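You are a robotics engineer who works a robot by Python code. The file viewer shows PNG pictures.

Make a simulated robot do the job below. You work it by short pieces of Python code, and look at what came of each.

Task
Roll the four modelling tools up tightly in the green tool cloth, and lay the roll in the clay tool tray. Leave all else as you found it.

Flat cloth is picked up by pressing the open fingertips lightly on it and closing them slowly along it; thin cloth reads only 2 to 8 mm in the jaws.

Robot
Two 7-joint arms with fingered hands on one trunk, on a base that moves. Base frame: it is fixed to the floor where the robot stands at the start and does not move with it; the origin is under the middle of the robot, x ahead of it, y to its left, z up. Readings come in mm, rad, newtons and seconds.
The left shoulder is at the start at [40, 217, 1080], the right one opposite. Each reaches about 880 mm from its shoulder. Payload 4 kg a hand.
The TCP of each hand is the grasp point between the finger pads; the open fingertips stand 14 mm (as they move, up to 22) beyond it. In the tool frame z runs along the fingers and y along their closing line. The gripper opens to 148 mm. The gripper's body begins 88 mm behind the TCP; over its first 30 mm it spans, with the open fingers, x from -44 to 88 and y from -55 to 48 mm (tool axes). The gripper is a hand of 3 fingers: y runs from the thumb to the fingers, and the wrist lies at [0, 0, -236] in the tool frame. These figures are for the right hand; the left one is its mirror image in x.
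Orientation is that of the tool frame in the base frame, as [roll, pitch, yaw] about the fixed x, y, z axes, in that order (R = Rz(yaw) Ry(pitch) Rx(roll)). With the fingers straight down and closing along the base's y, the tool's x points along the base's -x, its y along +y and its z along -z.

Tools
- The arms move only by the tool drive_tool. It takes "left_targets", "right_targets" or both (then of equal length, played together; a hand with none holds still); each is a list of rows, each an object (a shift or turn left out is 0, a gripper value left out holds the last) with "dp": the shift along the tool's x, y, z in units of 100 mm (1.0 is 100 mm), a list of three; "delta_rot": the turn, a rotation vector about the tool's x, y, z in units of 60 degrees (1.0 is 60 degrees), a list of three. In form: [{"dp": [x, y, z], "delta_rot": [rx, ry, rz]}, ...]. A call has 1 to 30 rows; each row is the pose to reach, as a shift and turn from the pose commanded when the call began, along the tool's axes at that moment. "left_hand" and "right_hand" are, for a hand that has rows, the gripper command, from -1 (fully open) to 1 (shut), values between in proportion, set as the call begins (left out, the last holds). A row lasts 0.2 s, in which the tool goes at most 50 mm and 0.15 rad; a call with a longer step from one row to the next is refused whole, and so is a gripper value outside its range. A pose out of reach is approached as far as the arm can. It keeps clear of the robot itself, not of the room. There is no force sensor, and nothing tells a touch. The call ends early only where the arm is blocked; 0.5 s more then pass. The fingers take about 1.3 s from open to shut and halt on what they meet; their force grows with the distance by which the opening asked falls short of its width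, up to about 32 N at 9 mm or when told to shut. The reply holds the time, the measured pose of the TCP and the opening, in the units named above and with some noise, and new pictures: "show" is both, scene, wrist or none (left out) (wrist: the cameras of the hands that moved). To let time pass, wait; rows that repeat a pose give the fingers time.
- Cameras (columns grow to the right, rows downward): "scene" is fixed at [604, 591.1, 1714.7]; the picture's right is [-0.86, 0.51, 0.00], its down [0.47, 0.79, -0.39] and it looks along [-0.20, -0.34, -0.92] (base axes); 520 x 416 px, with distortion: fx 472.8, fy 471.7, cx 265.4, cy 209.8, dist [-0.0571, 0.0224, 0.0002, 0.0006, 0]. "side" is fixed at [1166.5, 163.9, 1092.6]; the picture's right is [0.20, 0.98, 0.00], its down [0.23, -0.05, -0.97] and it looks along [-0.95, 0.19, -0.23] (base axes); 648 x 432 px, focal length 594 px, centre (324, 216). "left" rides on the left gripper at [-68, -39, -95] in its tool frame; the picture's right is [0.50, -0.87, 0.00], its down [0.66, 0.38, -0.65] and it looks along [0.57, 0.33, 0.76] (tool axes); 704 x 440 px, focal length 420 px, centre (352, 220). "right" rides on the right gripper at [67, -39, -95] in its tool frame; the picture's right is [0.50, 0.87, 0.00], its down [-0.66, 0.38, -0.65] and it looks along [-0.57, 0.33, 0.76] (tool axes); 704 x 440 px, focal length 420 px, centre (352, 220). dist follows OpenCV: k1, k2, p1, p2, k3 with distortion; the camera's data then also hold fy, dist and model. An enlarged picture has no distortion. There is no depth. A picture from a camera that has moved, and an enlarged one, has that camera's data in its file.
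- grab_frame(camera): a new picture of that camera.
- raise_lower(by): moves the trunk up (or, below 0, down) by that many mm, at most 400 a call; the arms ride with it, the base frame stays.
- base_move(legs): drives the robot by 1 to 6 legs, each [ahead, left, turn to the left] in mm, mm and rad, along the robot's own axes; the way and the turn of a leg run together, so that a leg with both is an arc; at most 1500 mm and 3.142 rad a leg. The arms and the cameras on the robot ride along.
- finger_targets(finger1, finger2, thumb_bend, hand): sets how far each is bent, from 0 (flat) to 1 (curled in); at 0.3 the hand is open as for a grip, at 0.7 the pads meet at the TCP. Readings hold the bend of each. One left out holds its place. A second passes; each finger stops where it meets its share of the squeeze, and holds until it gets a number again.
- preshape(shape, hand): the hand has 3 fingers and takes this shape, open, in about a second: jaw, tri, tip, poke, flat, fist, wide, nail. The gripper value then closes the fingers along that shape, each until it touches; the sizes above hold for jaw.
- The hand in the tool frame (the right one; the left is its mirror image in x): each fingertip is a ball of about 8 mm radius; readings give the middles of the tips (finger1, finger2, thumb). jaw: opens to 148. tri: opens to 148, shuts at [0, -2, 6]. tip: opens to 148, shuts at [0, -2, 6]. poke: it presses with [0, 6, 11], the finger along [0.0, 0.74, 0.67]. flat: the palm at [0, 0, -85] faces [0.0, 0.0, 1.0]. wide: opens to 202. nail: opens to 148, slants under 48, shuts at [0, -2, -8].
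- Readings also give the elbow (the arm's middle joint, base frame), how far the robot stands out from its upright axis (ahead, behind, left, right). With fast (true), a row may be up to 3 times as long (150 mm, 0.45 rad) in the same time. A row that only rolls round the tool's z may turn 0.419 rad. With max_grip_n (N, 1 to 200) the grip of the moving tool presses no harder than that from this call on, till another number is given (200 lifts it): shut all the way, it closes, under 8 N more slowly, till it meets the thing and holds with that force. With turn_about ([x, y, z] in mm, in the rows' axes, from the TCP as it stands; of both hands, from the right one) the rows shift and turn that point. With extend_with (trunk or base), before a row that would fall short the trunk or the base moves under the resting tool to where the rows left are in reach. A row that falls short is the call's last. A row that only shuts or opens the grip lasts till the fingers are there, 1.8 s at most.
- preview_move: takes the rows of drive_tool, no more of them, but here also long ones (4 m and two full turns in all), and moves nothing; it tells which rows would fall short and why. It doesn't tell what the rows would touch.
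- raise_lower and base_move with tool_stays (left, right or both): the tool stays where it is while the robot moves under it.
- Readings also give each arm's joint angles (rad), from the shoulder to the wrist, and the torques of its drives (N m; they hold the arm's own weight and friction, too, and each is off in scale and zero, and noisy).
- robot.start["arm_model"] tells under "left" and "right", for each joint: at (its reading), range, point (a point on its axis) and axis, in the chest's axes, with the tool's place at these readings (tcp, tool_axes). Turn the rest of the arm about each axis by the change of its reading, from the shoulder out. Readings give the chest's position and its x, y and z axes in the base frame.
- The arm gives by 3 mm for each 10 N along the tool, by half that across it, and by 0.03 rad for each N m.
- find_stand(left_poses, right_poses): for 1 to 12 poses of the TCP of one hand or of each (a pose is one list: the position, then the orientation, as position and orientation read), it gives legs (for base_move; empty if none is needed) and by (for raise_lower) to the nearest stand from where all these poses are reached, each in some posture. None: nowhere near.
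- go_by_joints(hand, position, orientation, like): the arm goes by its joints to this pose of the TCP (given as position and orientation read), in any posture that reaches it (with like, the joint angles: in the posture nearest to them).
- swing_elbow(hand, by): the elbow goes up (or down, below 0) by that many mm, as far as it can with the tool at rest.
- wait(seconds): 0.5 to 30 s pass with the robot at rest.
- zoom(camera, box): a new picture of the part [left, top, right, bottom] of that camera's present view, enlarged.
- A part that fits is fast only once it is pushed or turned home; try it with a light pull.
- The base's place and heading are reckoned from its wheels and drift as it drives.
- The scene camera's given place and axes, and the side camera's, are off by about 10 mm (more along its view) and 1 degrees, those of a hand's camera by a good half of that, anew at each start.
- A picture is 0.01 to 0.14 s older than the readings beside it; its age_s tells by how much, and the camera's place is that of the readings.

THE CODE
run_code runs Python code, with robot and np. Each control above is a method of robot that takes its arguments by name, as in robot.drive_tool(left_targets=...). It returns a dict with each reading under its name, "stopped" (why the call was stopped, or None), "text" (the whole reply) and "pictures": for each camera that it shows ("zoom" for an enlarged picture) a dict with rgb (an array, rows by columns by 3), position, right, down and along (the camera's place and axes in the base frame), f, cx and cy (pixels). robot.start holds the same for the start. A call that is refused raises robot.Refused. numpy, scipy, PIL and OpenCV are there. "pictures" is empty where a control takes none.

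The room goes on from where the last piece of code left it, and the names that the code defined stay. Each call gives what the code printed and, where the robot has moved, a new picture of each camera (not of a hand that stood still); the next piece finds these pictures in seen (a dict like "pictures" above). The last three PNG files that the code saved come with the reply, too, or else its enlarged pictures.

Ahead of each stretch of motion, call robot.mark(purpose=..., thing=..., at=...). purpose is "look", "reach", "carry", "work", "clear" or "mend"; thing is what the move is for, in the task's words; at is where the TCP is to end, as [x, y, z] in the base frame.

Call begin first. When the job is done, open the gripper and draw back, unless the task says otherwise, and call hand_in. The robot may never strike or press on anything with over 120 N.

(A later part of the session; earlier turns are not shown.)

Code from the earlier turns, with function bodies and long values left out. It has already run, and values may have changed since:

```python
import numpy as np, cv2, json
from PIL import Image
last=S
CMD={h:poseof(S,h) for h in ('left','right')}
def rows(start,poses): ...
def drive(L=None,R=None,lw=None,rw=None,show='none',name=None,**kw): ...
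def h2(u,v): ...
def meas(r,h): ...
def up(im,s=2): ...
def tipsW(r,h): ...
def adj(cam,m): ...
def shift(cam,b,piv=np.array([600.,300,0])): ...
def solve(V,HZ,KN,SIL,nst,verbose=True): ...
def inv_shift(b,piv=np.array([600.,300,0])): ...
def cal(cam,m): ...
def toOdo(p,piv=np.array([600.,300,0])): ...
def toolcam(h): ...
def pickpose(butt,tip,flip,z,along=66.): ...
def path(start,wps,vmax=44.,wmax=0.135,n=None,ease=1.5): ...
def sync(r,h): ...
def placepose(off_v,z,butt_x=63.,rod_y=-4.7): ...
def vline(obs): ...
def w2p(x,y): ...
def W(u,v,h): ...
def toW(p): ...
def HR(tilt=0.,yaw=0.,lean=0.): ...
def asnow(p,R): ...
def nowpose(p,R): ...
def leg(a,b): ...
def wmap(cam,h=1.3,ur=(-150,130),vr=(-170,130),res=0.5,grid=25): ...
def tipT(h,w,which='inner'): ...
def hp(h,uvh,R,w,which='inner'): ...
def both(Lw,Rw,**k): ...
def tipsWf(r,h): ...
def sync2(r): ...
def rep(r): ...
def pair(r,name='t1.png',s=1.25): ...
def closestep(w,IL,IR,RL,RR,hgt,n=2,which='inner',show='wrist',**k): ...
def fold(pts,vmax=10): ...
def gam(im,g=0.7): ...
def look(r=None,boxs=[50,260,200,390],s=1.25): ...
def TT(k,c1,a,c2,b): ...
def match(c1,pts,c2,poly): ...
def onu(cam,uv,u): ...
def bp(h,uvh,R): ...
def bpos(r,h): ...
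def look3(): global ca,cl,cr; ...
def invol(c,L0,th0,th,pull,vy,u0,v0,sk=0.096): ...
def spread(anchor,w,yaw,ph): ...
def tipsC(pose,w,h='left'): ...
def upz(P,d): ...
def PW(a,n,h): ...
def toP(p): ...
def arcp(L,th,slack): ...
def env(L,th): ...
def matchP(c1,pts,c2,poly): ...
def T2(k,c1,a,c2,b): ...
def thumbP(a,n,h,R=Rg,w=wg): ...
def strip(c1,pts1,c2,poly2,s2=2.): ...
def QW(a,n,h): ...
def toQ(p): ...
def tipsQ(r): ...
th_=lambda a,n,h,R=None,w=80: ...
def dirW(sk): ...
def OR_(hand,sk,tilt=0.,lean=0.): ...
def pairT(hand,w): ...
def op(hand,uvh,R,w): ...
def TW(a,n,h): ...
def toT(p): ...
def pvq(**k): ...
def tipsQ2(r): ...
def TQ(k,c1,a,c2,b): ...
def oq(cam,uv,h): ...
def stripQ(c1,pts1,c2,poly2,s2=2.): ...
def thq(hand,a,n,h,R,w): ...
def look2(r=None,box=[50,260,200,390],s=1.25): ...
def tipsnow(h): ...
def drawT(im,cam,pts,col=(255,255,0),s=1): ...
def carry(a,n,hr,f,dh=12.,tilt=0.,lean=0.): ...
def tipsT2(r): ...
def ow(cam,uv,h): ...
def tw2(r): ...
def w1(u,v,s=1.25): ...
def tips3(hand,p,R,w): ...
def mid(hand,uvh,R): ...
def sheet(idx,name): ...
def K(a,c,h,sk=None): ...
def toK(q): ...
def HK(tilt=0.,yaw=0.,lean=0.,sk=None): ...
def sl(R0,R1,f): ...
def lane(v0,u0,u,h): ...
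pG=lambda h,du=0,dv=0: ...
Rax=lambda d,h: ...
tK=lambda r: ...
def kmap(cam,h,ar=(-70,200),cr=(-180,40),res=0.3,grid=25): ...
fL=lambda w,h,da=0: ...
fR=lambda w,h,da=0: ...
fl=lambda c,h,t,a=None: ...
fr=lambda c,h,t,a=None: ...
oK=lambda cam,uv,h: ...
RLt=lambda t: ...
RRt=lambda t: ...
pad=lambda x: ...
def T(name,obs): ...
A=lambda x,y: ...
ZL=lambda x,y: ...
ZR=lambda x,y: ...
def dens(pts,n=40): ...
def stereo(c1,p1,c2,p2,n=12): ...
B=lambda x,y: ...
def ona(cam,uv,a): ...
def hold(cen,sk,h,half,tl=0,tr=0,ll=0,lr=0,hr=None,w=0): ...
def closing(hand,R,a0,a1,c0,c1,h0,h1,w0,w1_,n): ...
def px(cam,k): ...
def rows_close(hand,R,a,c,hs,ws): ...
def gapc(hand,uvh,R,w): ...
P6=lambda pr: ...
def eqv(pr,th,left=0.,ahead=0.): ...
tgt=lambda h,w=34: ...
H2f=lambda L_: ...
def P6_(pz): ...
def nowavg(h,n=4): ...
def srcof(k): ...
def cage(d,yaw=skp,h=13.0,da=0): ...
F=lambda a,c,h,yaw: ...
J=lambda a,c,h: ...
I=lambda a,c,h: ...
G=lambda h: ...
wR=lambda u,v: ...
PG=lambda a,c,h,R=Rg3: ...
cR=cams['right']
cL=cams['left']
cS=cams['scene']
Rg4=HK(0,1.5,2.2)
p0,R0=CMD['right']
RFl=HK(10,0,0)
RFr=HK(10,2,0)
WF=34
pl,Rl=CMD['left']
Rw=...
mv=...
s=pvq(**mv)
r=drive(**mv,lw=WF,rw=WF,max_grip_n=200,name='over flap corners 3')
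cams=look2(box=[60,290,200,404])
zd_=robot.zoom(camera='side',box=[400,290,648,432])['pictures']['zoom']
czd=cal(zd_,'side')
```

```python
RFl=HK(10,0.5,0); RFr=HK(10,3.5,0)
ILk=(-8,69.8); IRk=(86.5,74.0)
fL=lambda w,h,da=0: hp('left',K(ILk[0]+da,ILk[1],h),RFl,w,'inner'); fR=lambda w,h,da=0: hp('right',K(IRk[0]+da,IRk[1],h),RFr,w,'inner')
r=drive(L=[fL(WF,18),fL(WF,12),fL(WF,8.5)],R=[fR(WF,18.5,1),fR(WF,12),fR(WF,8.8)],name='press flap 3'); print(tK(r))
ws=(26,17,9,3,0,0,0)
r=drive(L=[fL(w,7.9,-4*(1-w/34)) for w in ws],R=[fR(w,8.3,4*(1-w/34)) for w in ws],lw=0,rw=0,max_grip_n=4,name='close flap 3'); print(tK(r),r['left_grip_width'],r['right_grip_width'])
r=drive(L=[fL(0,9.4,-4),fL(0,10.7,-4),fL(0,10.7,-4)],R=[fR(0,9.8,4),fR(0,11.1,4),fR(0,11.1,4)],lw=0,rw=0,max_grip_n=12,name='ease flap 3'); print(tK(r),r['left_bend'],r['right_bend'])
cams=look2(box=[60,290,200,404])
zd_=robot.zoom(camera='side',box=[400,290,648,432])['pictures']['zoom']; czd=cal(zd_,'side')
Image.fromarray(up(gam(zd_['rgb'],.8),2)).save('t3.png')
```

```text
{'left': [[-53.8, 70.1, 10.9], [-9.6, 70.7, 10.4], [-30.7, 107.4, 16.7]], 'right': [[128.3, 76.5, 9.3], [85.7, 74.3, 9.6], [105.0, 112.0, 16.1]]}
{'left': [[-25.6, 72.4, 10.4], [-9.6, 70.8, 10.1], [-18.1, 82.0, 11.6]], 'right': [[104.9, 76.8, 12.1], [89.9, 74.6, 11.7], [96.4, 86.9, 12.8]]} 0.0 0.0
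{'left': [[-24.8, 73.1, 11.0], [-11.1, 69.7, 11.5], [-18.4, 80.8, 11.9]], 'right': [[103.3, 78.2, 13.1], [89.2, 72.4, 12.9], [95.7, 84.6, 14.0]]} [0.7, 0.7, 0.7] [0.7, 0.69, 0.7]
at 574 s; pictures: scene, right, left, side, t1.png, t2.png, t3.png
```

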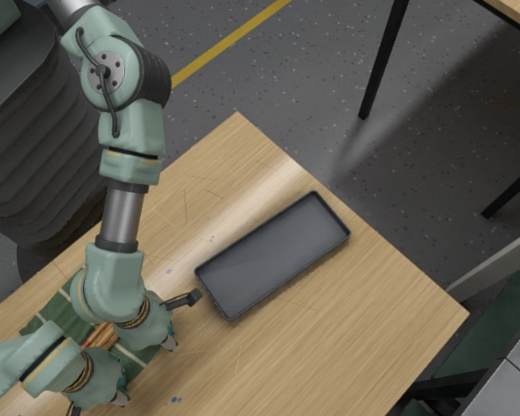

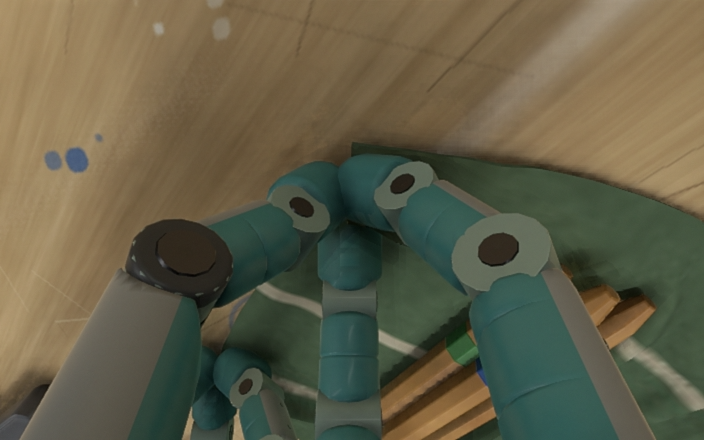

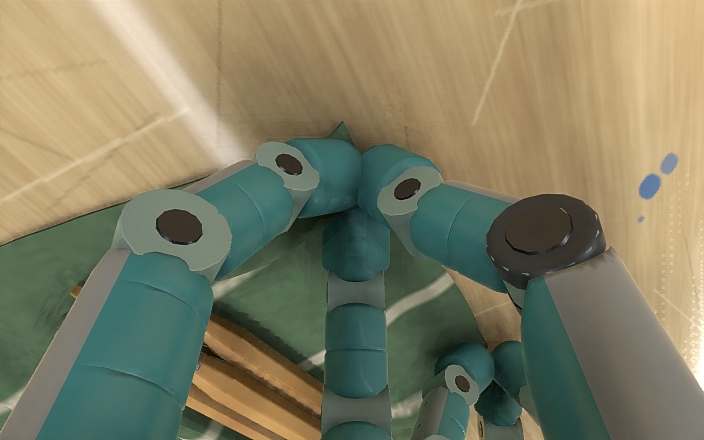

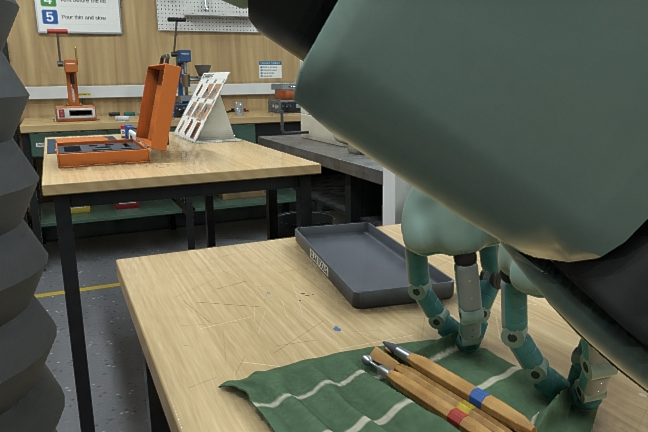

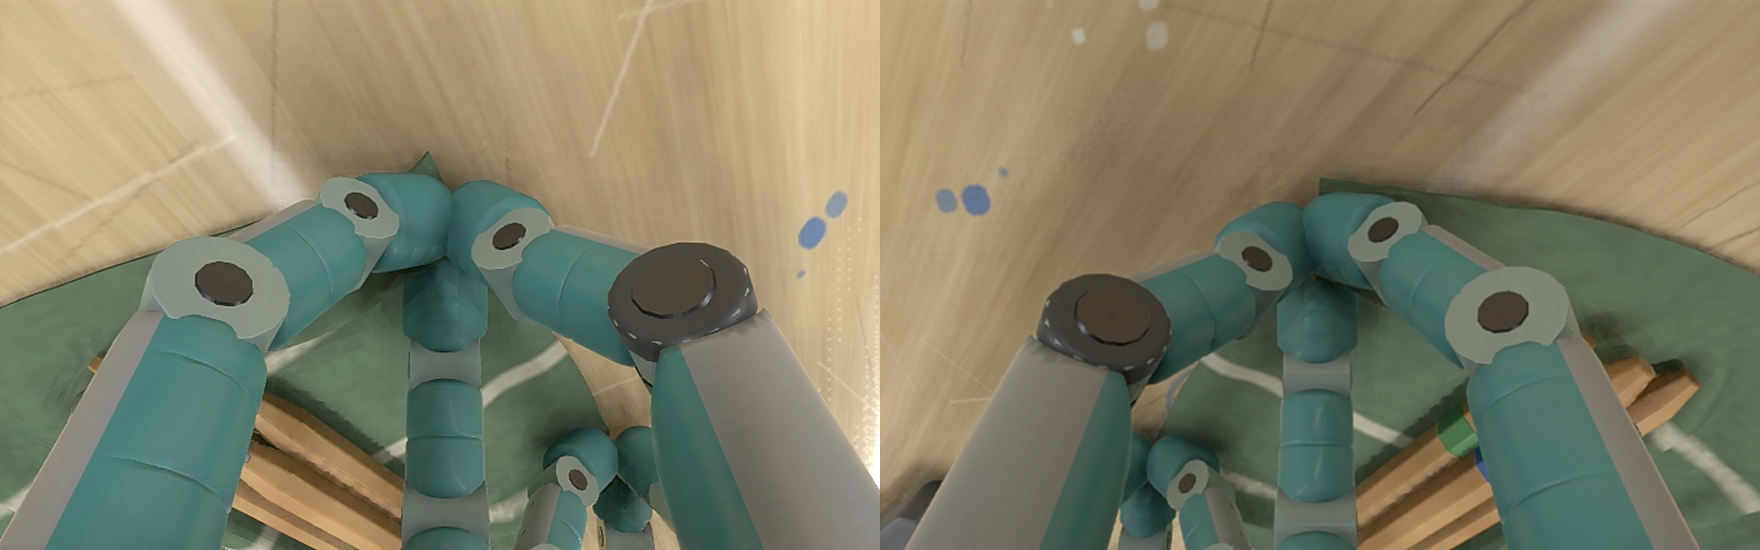

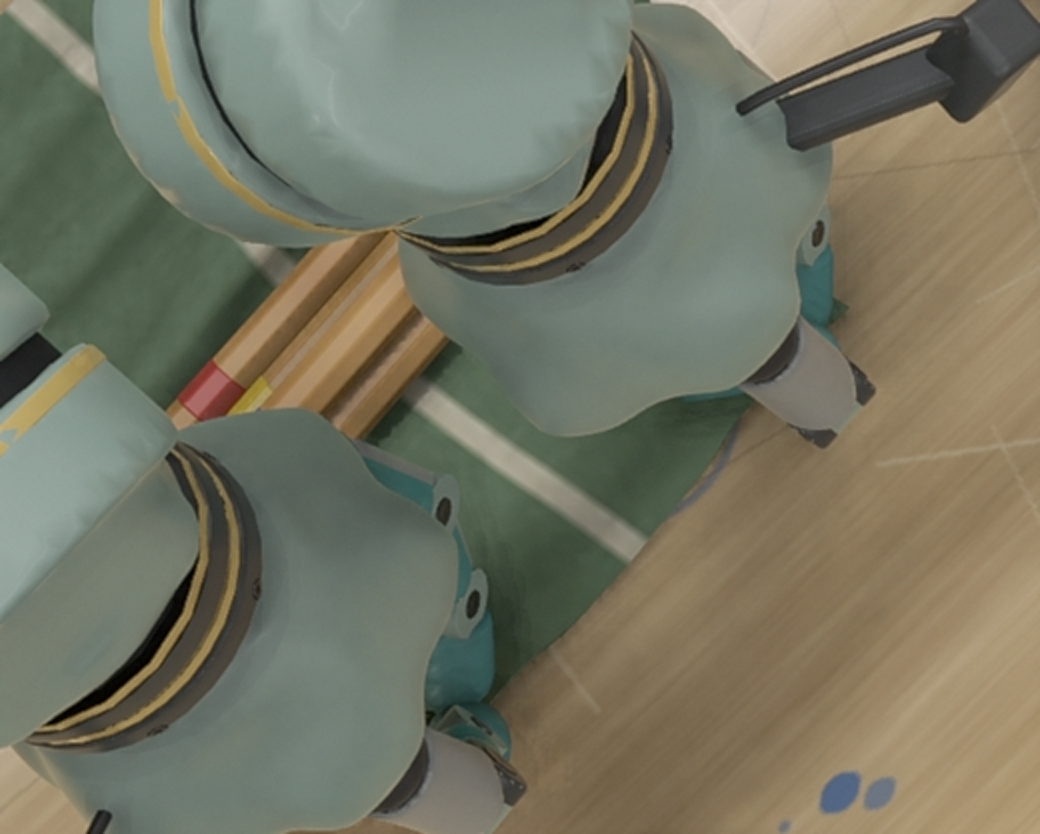

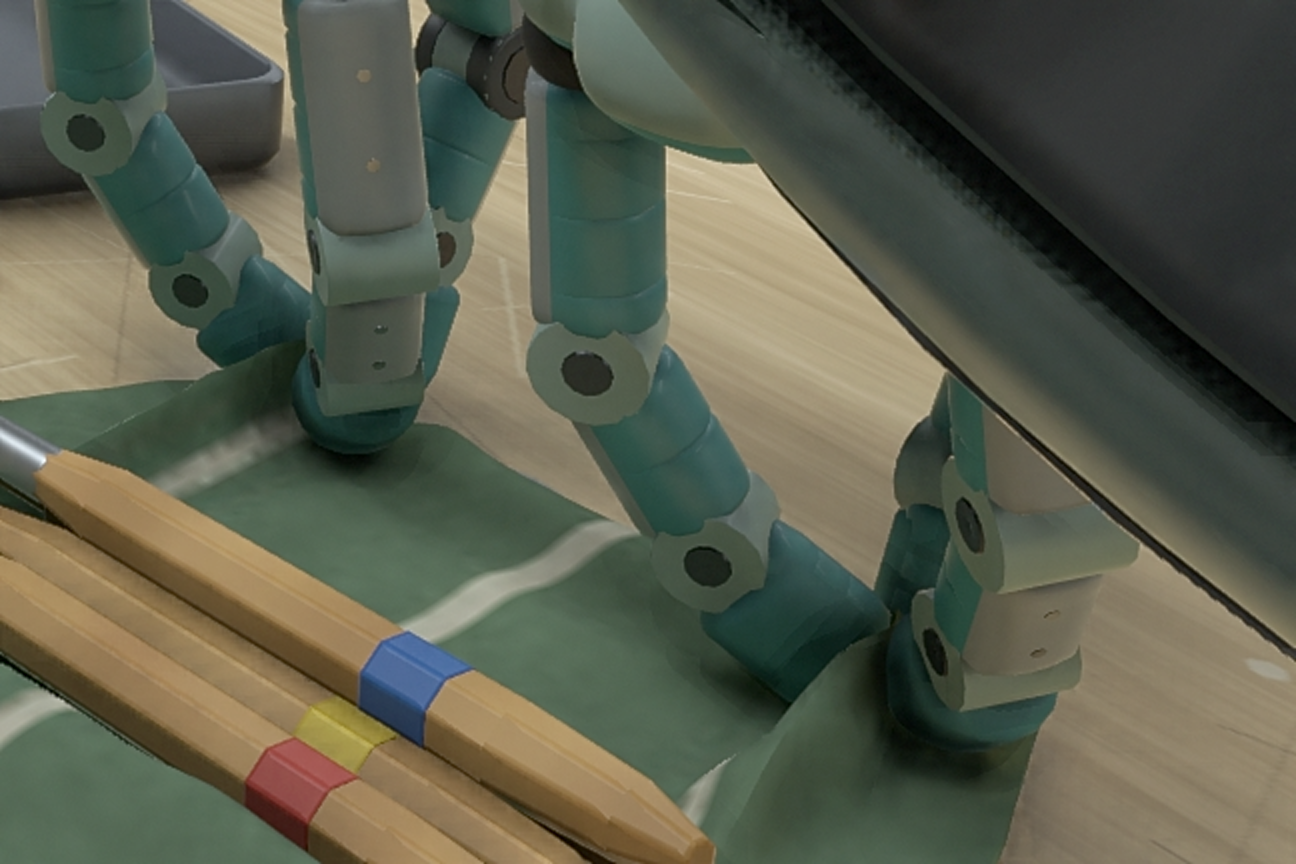

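```python
print([toK(toW(CMD[h][0]+CMD[h][1].apply([0,0,6]))).round(1) for h in ('left','right')])
aL=-19.0; aR=97.5
fl=lambda d,h,t,a=None: mid('left',K((aL if a is None else a)+0.025*(70-d),4.2+d,h),HK(t,0.5,0)); fr=lambda d,h,t,a=None: mid('right',K((aR if a is None else a)+0.025*(70-d),6.8+d,h),HK(t,3,0))
Lw=[fl(65,23,11)+(7,),fl(46,45,16)+(12,)]; Rw=[fr(66,23,11)+(7,),fr(47,45,16)+(12,)]
mv=both(Lw,Rw); s=pvq(**mv); print(len(mv['L']),s)
robot.mark(purpose='work',thing='green tool cloth: fold the inner flap over the tools',at=[float(x) for x in fr(-24,36,22)[0]])
r=drive(**mv,name='raise flap 3'); print(tK(r),r['left_bend'],r['right_bend'])
cams=look2(box=[60,290,200,404])
zd_=robot.zoom(camera='side',box=[340,280,620,432])['pictures']['zoom']; czd=cal(zd_,'side')
Image.fromarray(up(gam(zd_['rgb'],.8),2)).save('t3.png')
```

```text
[array([-19. ,  73.7,  11.4]), array([97.2, 78.3, 11.9])]
6 every row is in reach
{'left': [[-27.0, 49.8, 43.1], [-13.3, 46.3, 43.1], [-20.7, 57.3, 44.8]], 'right': [[104.5, 53.4, 42.8], [89.8, 47.5, 42.4], [96.4, 59.5, 44.8]]} [0.7, 0.7, 0.7] [0.7, 0.7, 0.7]
at 576 s; pictures: scene, right, left, side, t1.png, t2.png, t3.png
```

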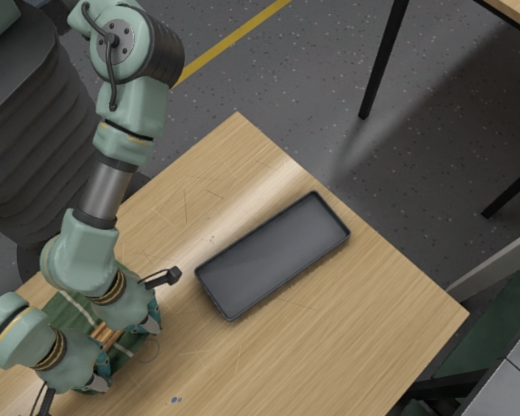

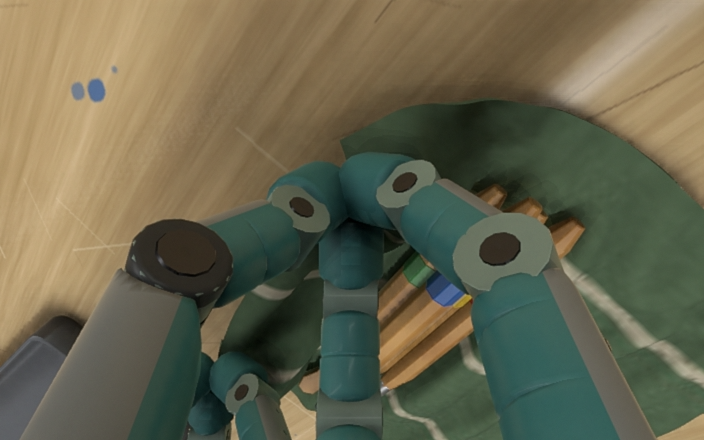

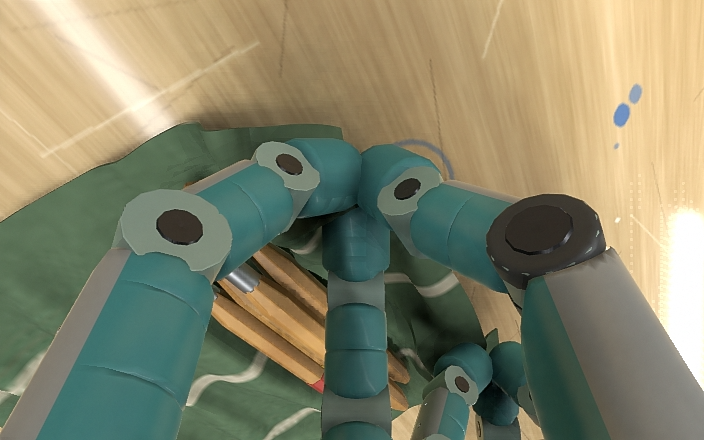

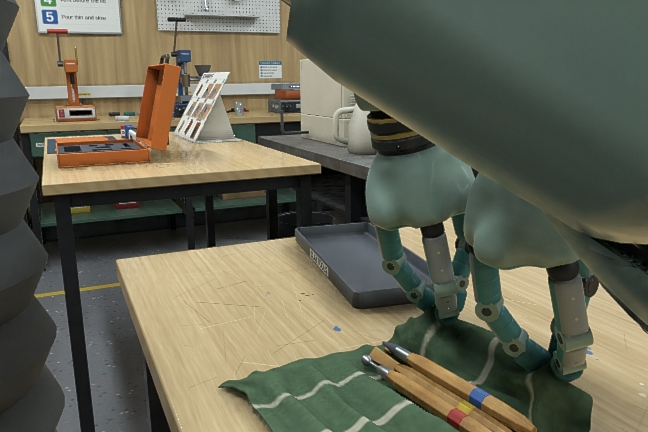

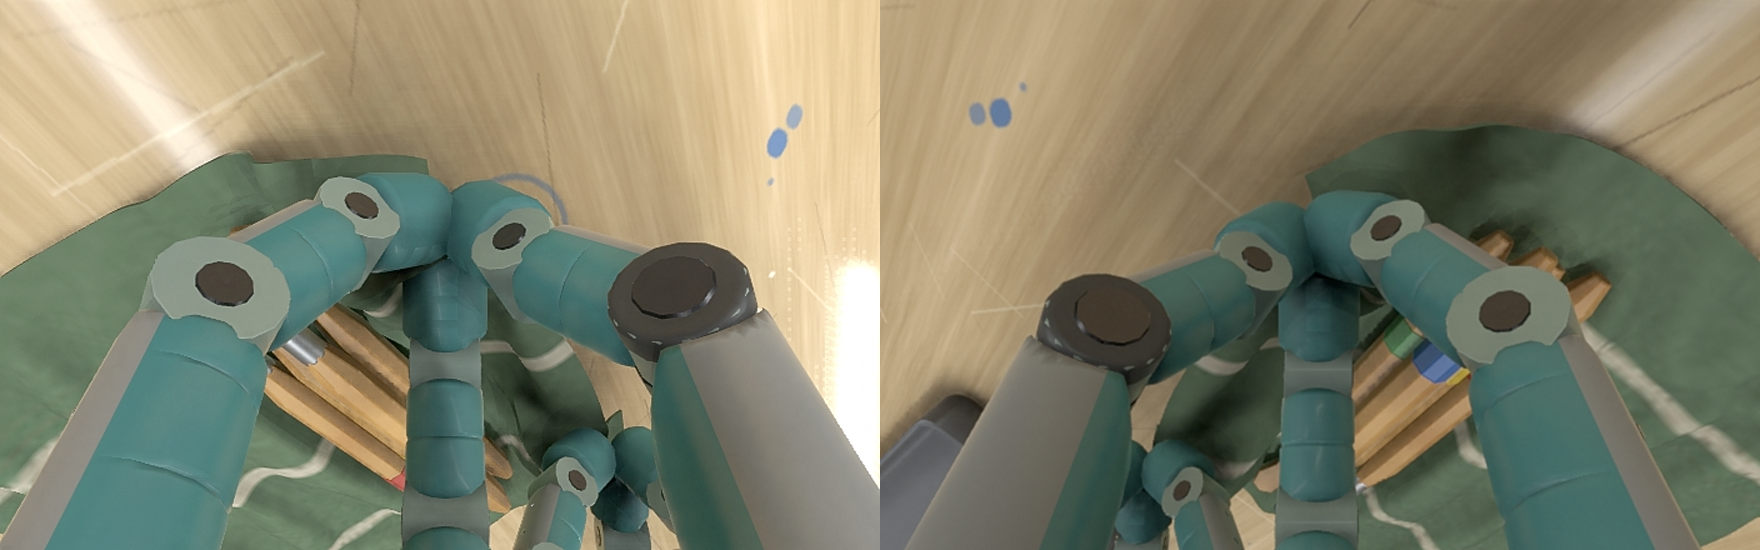

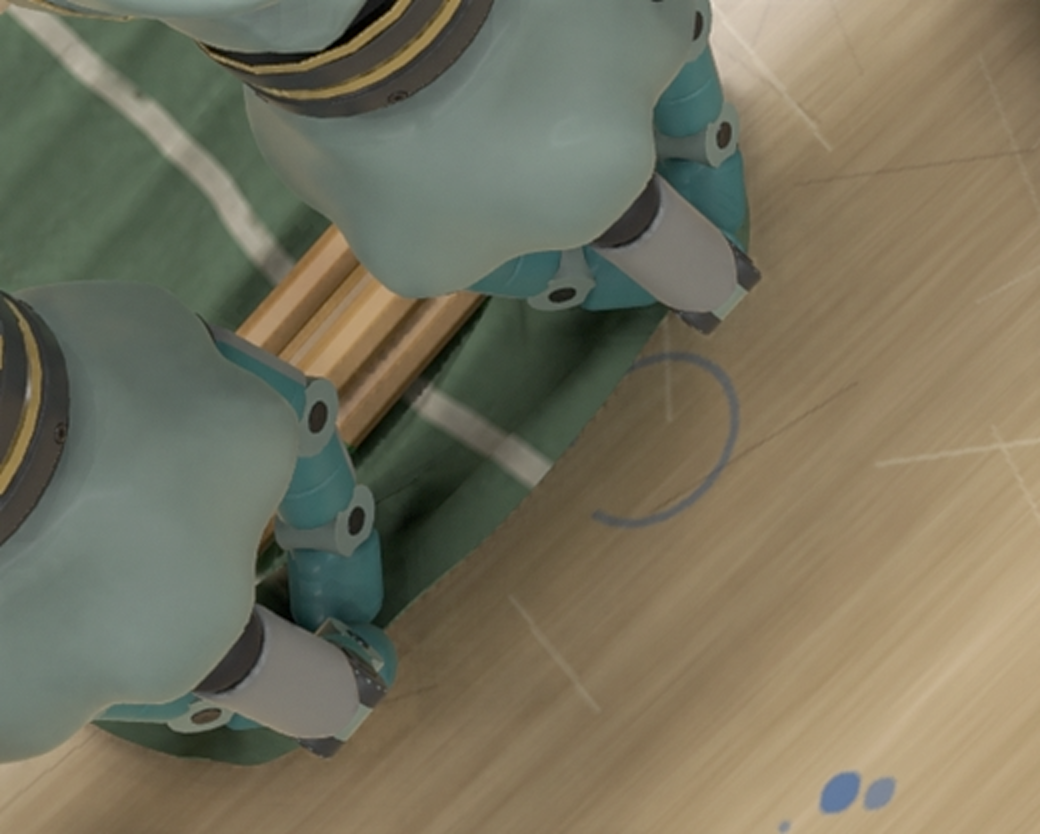

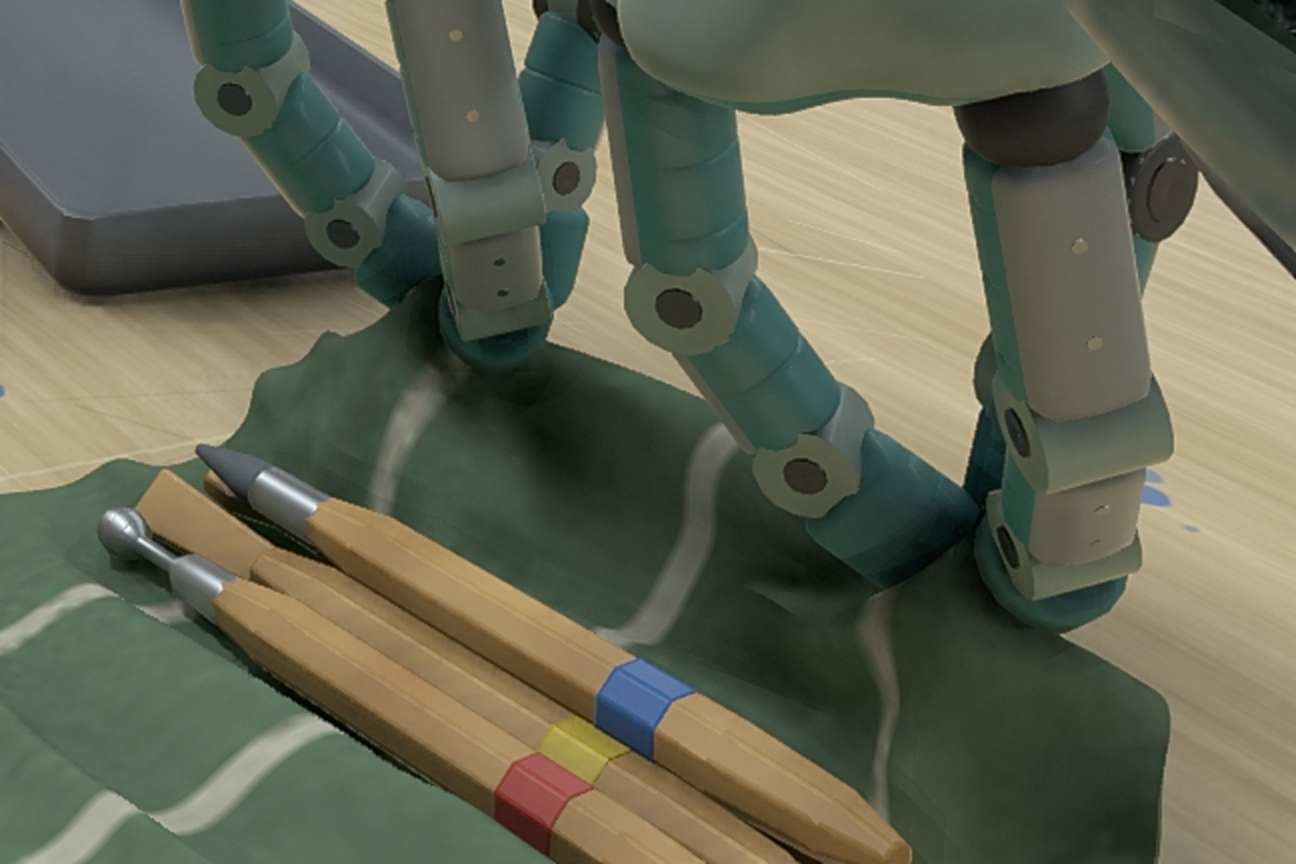

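```python
Lw=[fl(22,53,21),fl(-2,48,25),fl(-14,42.5,27)]; Rw=[fr(22,53,21),fr(-2,48,25),fr(-14,42.5,27)]
mv=both(Lw,Rw,vmax=11); s=pvq(**mv); print(len(mv['L']),s)
if s.startswith('every'):
    r=drive(**mv,name='flap over 3'); print(tK(r),r['left_bend'],r['right_bend'])
    cams=look2(box=[60,290,200,404])
    zd_=robot.zoom(camera='side',box=[330,290,570,432])['pictures']['zoom']; czd=cal(zd_,'side')
    Image.fromarray(up(gam(zd_['rgb'],.7),2)).save('t3.png')
```

```text
8 every row is in reach
{'left': [[-25.0, -11.0, 41.8], [-11.2, -14.5, 41.1], [-18.6, -3.9, 44.8]], 'right': [[107.5, -5.9, 41.2], [92.1, -12.8, 39.6], [98.7, -1.5, 44.3]]} [0.7, 0.7, 0.7] [0.7, 0.7, 0.7]
at 578 s; pictures: scene, right, left, side, t1.png, t2.png, t3.png
```

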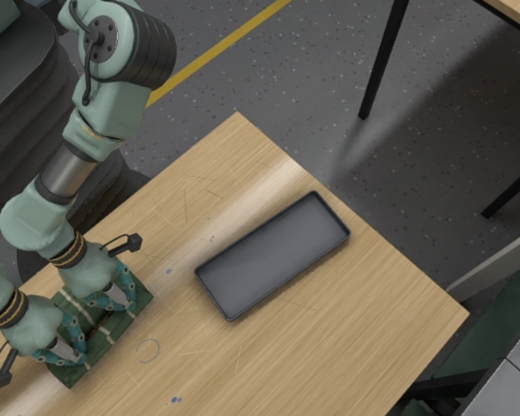

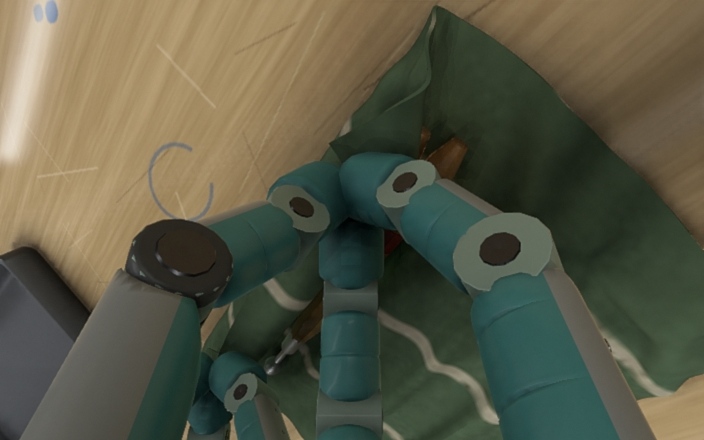

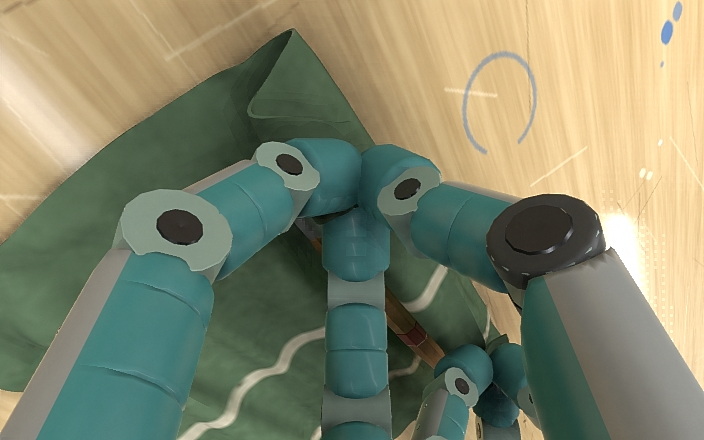

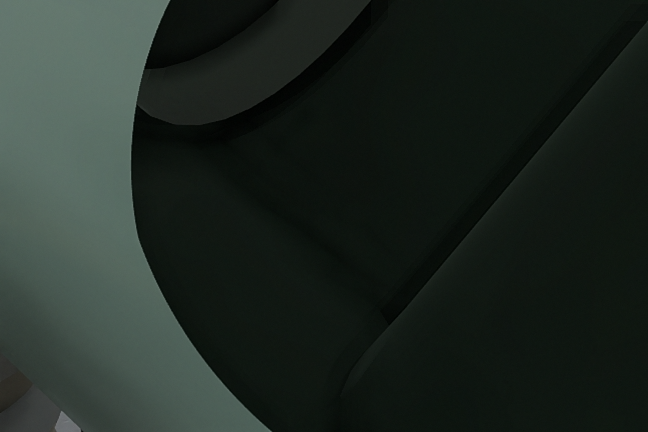

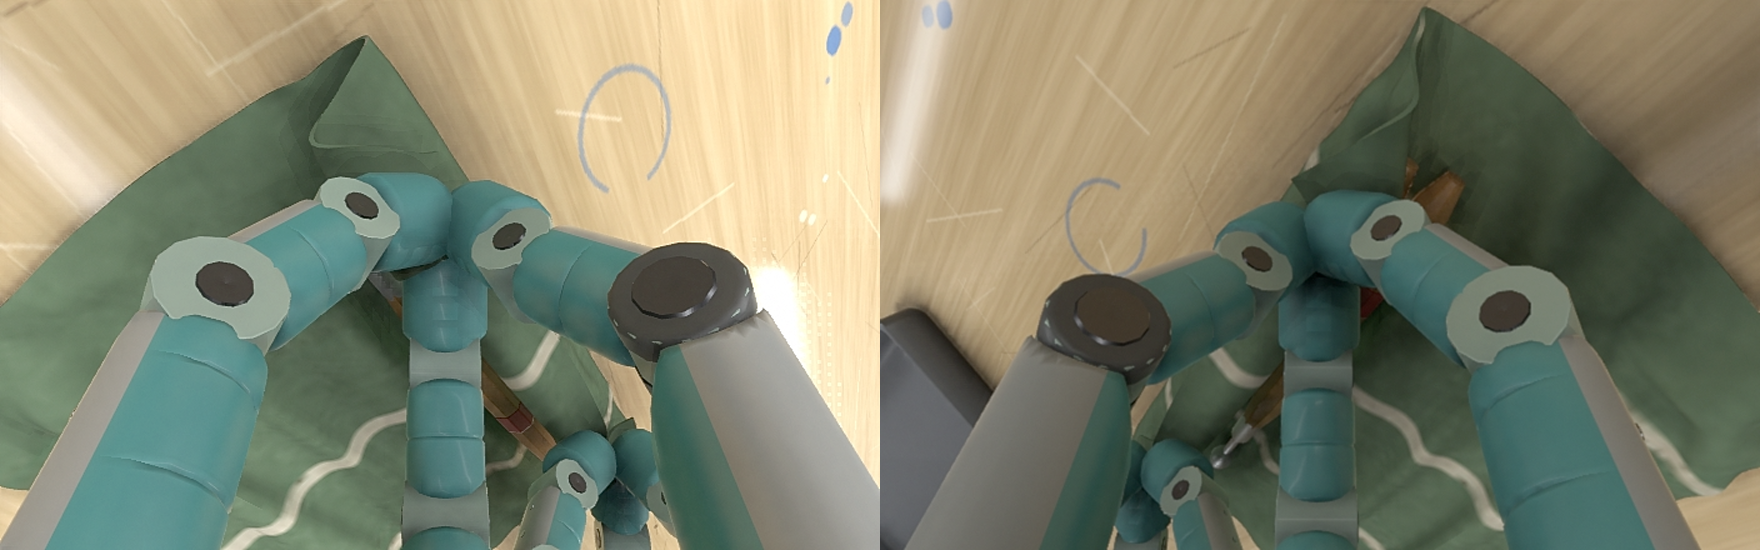

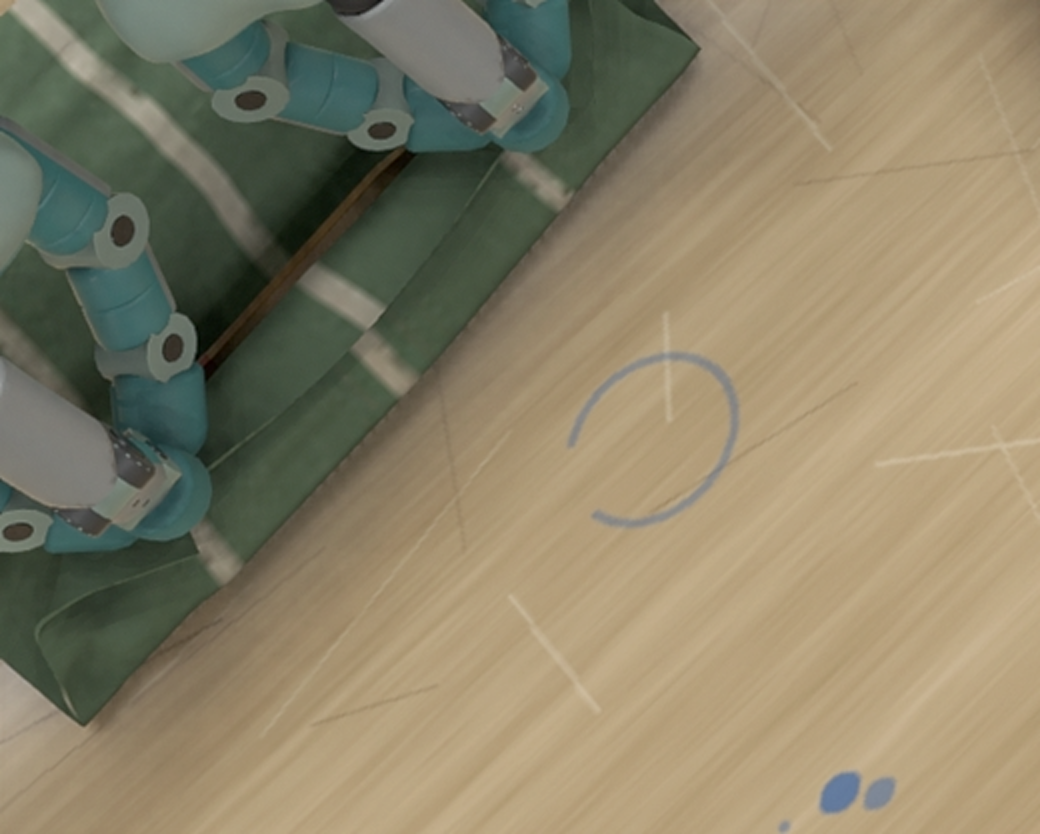

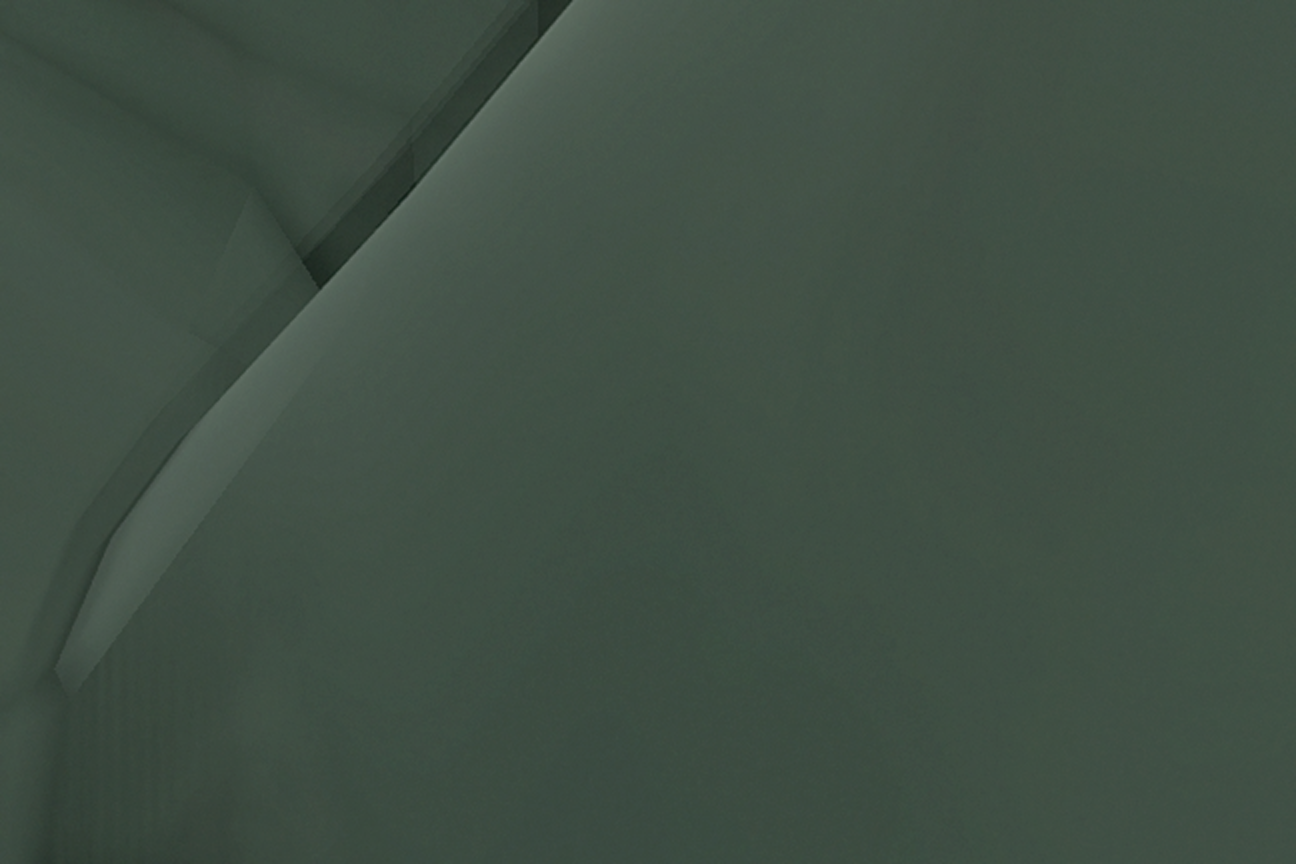

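```python
cR=cams['right']; cL=cams['left']; cS=cams['scene']
print(last['right_elbow'])
T('hem mid',[(cS,h2(374,325)),(cL,w1(553,337)),(cR,wR(1216,350))])
print('mid stripe'); stereo(cL,[w1(*q) for q in [(553,337),(540,362),(525,380),(505,386)]],cR,[wR(*q) for q in [(1216,350),(1228,370),(1245,381),(1262,383)]],5)
stereo(cL,[w1(*q) for q in [(553,337),(540,362),(525,380),(505,386)]],cS,[h2(*q) for q in [(374,325),(345,298),(305,272)]],5)
T('left fold corner',[(cS,h2(697,47)),(cL,w1(364,38))]); T('right fold corner',[(cS,h2(84,724)),(cR,wR(1426,9))])
for h_ in (8,14,20): print(h_,[oK(cS,h2(*q),h_) for q in [(570,205),(412,390),(238,575)]])
T('red butt',[(cR,wR(1455,178)),(cS,h2(20,520))])
print('red butt',oK(cR,wR(1455,178),8.5),'ball',oK(cR,wR(1216,458),9))
zs_=robot.zoom(camera='scene',box=[35,262,175,400])['pictures']['zoom']; czs=cal(zs_,'scene')
Image.fromarray(kmap(czs,20,ar=(-80,170),cr=(-70,50),res=0.18,grid=10)).save('t1.png')
zl_=robot.zoom(camera='left',box=[330,200,590,400])['pictures']['zoom']; Image.fromarray(up(gam(zl_['rgb'],.6),2)).save('t2.png')
zr_=robot.zoom(camera='right',box=[150,220,410,420])['pictures']['zoom']; Image.fromarray(up(gam(zr_['rgb'],.55),2)).save('t3.png')
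```

```text
[1131.4, 236.0, 1069.7]
hem mid [40.2  2.4 28.6] [2.3 0.4 2.4]
mid stripe
   [39.8  1.2 29.4] 1.1
   [40.8 -3.  31.4] 0.0
   [41.2 -8.4 33.2] 0.0
   [ 42.2 -13.7  33. ] 0.0
   [ 42.9 -18.5  29.5] 0.3
   [40.6  2.4 28.8] 0.0
   [40.5 -3.  31.7] 0.0
   [41.2 -8.4 33.2] 0.0
   [ 42.2 -13.7  33. ] 0.0
   [ 43.4 -18.3  28.7] 0.6
left fold corner [-58.5   7.3   7.6] [0.8 0.8]
right fold corner [152.1  14.4   2.4] [0.3 0.3]
8 [[-10.0, 12.8, 8.0], [47.0, 16.8, 8.0], [104.1, 17.8, 8.0]]
14 [[-10.2, 14.7, 14.0], [46.3, 18.7, 14.0], [103.0, 19.6, 14.0]]
20 [[-10.4, 16.6, 20.0], [45.7, 20.6, 20.0], [102.0, 21.5, 20.0]]
red butt [129.2 -22.3  25.4] [4. 4.]
red butt [126.9, -19.7, 8.5] ball [-29.9, -26.3, 9.0]
at 578 s; pictures: t1.png, t2.png, t3.png
```

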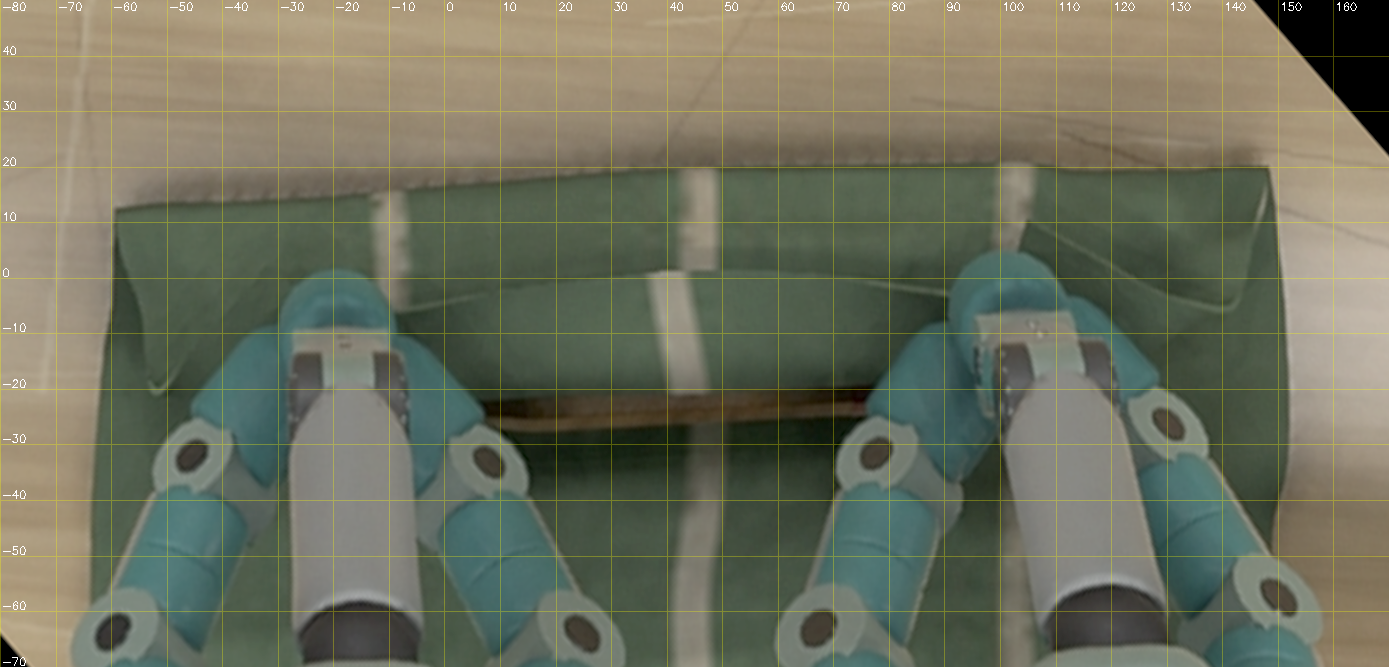

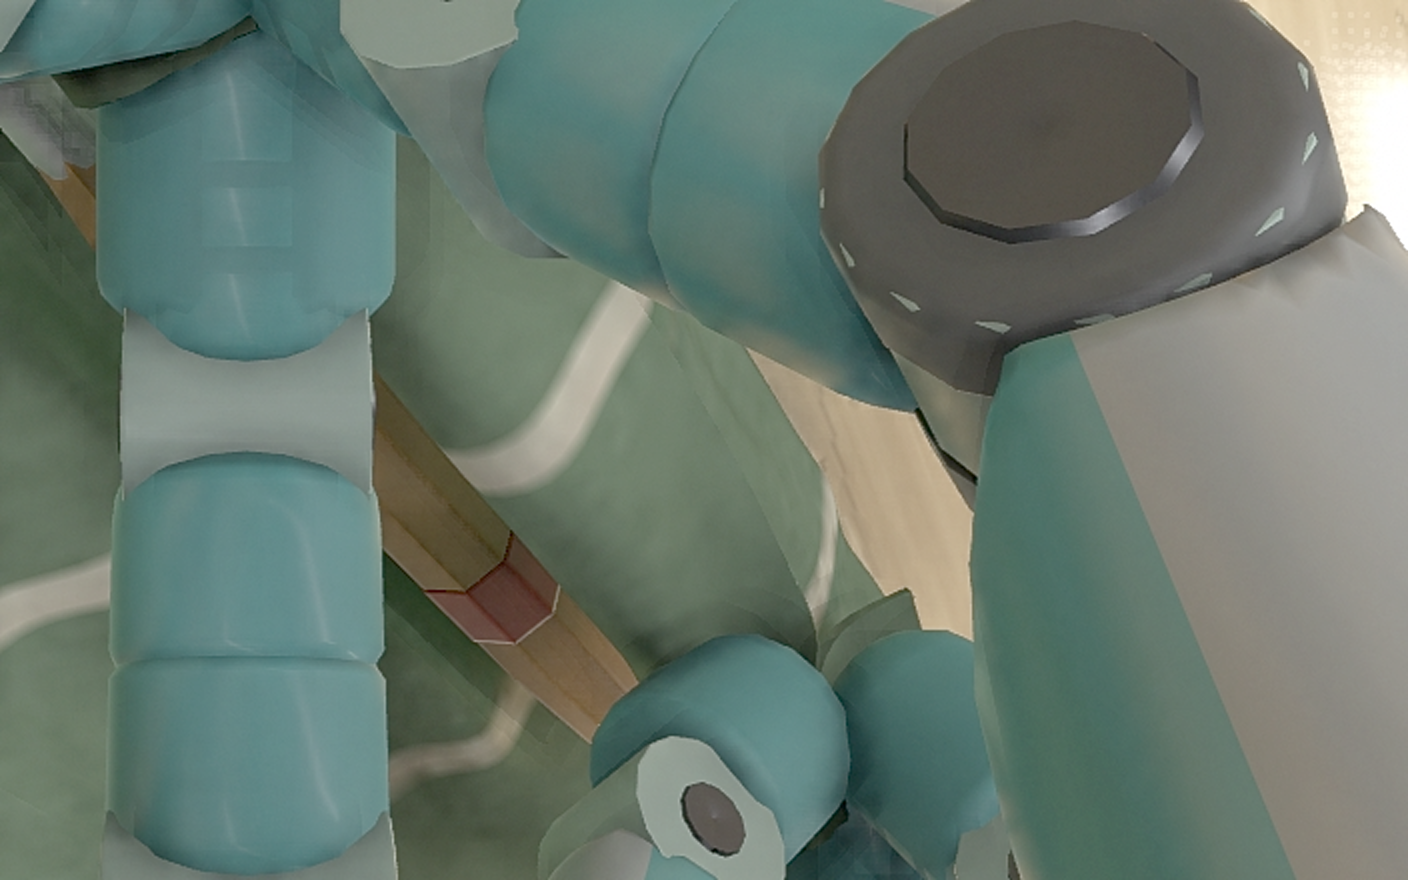

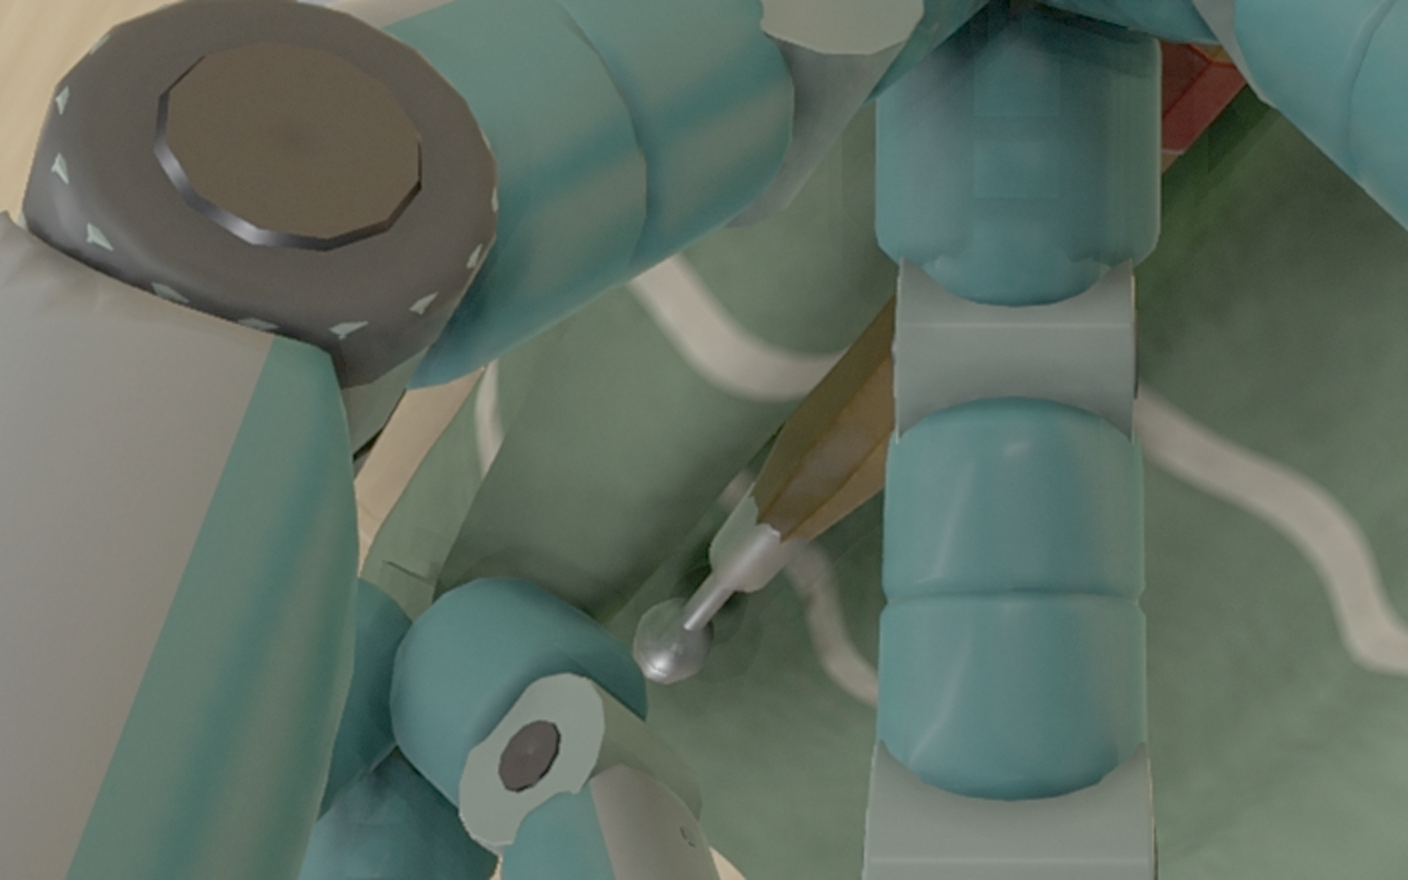

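```python
Lw=[fl(-23,40,26),fl(-31,35,24)]; Rw=[fr(-23,41,26),fr(-31,36.5,24)]
mv=both(Lw,Rw,vmax=6); s=pvq(**mv); print(len(mv['L']),s)
def chk(box=[35,262,175,400],h=20):
    global cams,cR,cL,cS
    cams=look2(box=box); cR=cams['right']; cL=cams['left']; cS=cams['scene']
    Image.fromarray(kmap(cS,h,ar=(-80,170),cr=(-80,50),res=0.18,grid=10)).save('t3.png')
if s.startswith('every'):
    r=drive(**mv,name='flap on 3'); print(tK(r),r['left_bend'],r['right_bend'],r['right_elbow'])
    chk()
```

```text
5 every row is in reach
{'left': [[-25.2, -27.3, 34.3], [-11.5, -30.7, 33.9], [-18.8, -20.0, 37.1]], 'right': [[108.5, -23.8, 36.2], [93.1, -30.8, 34.9], [99.7, -19.3, 39.0]]} [0.7, 0.7, 0.7] [0.7, 0.7, 0.7] [1130.7, 239.2, 1072.3]
at 579 s; pictures: scene, right, left, side, t1.png, t2.png, t3.png
```

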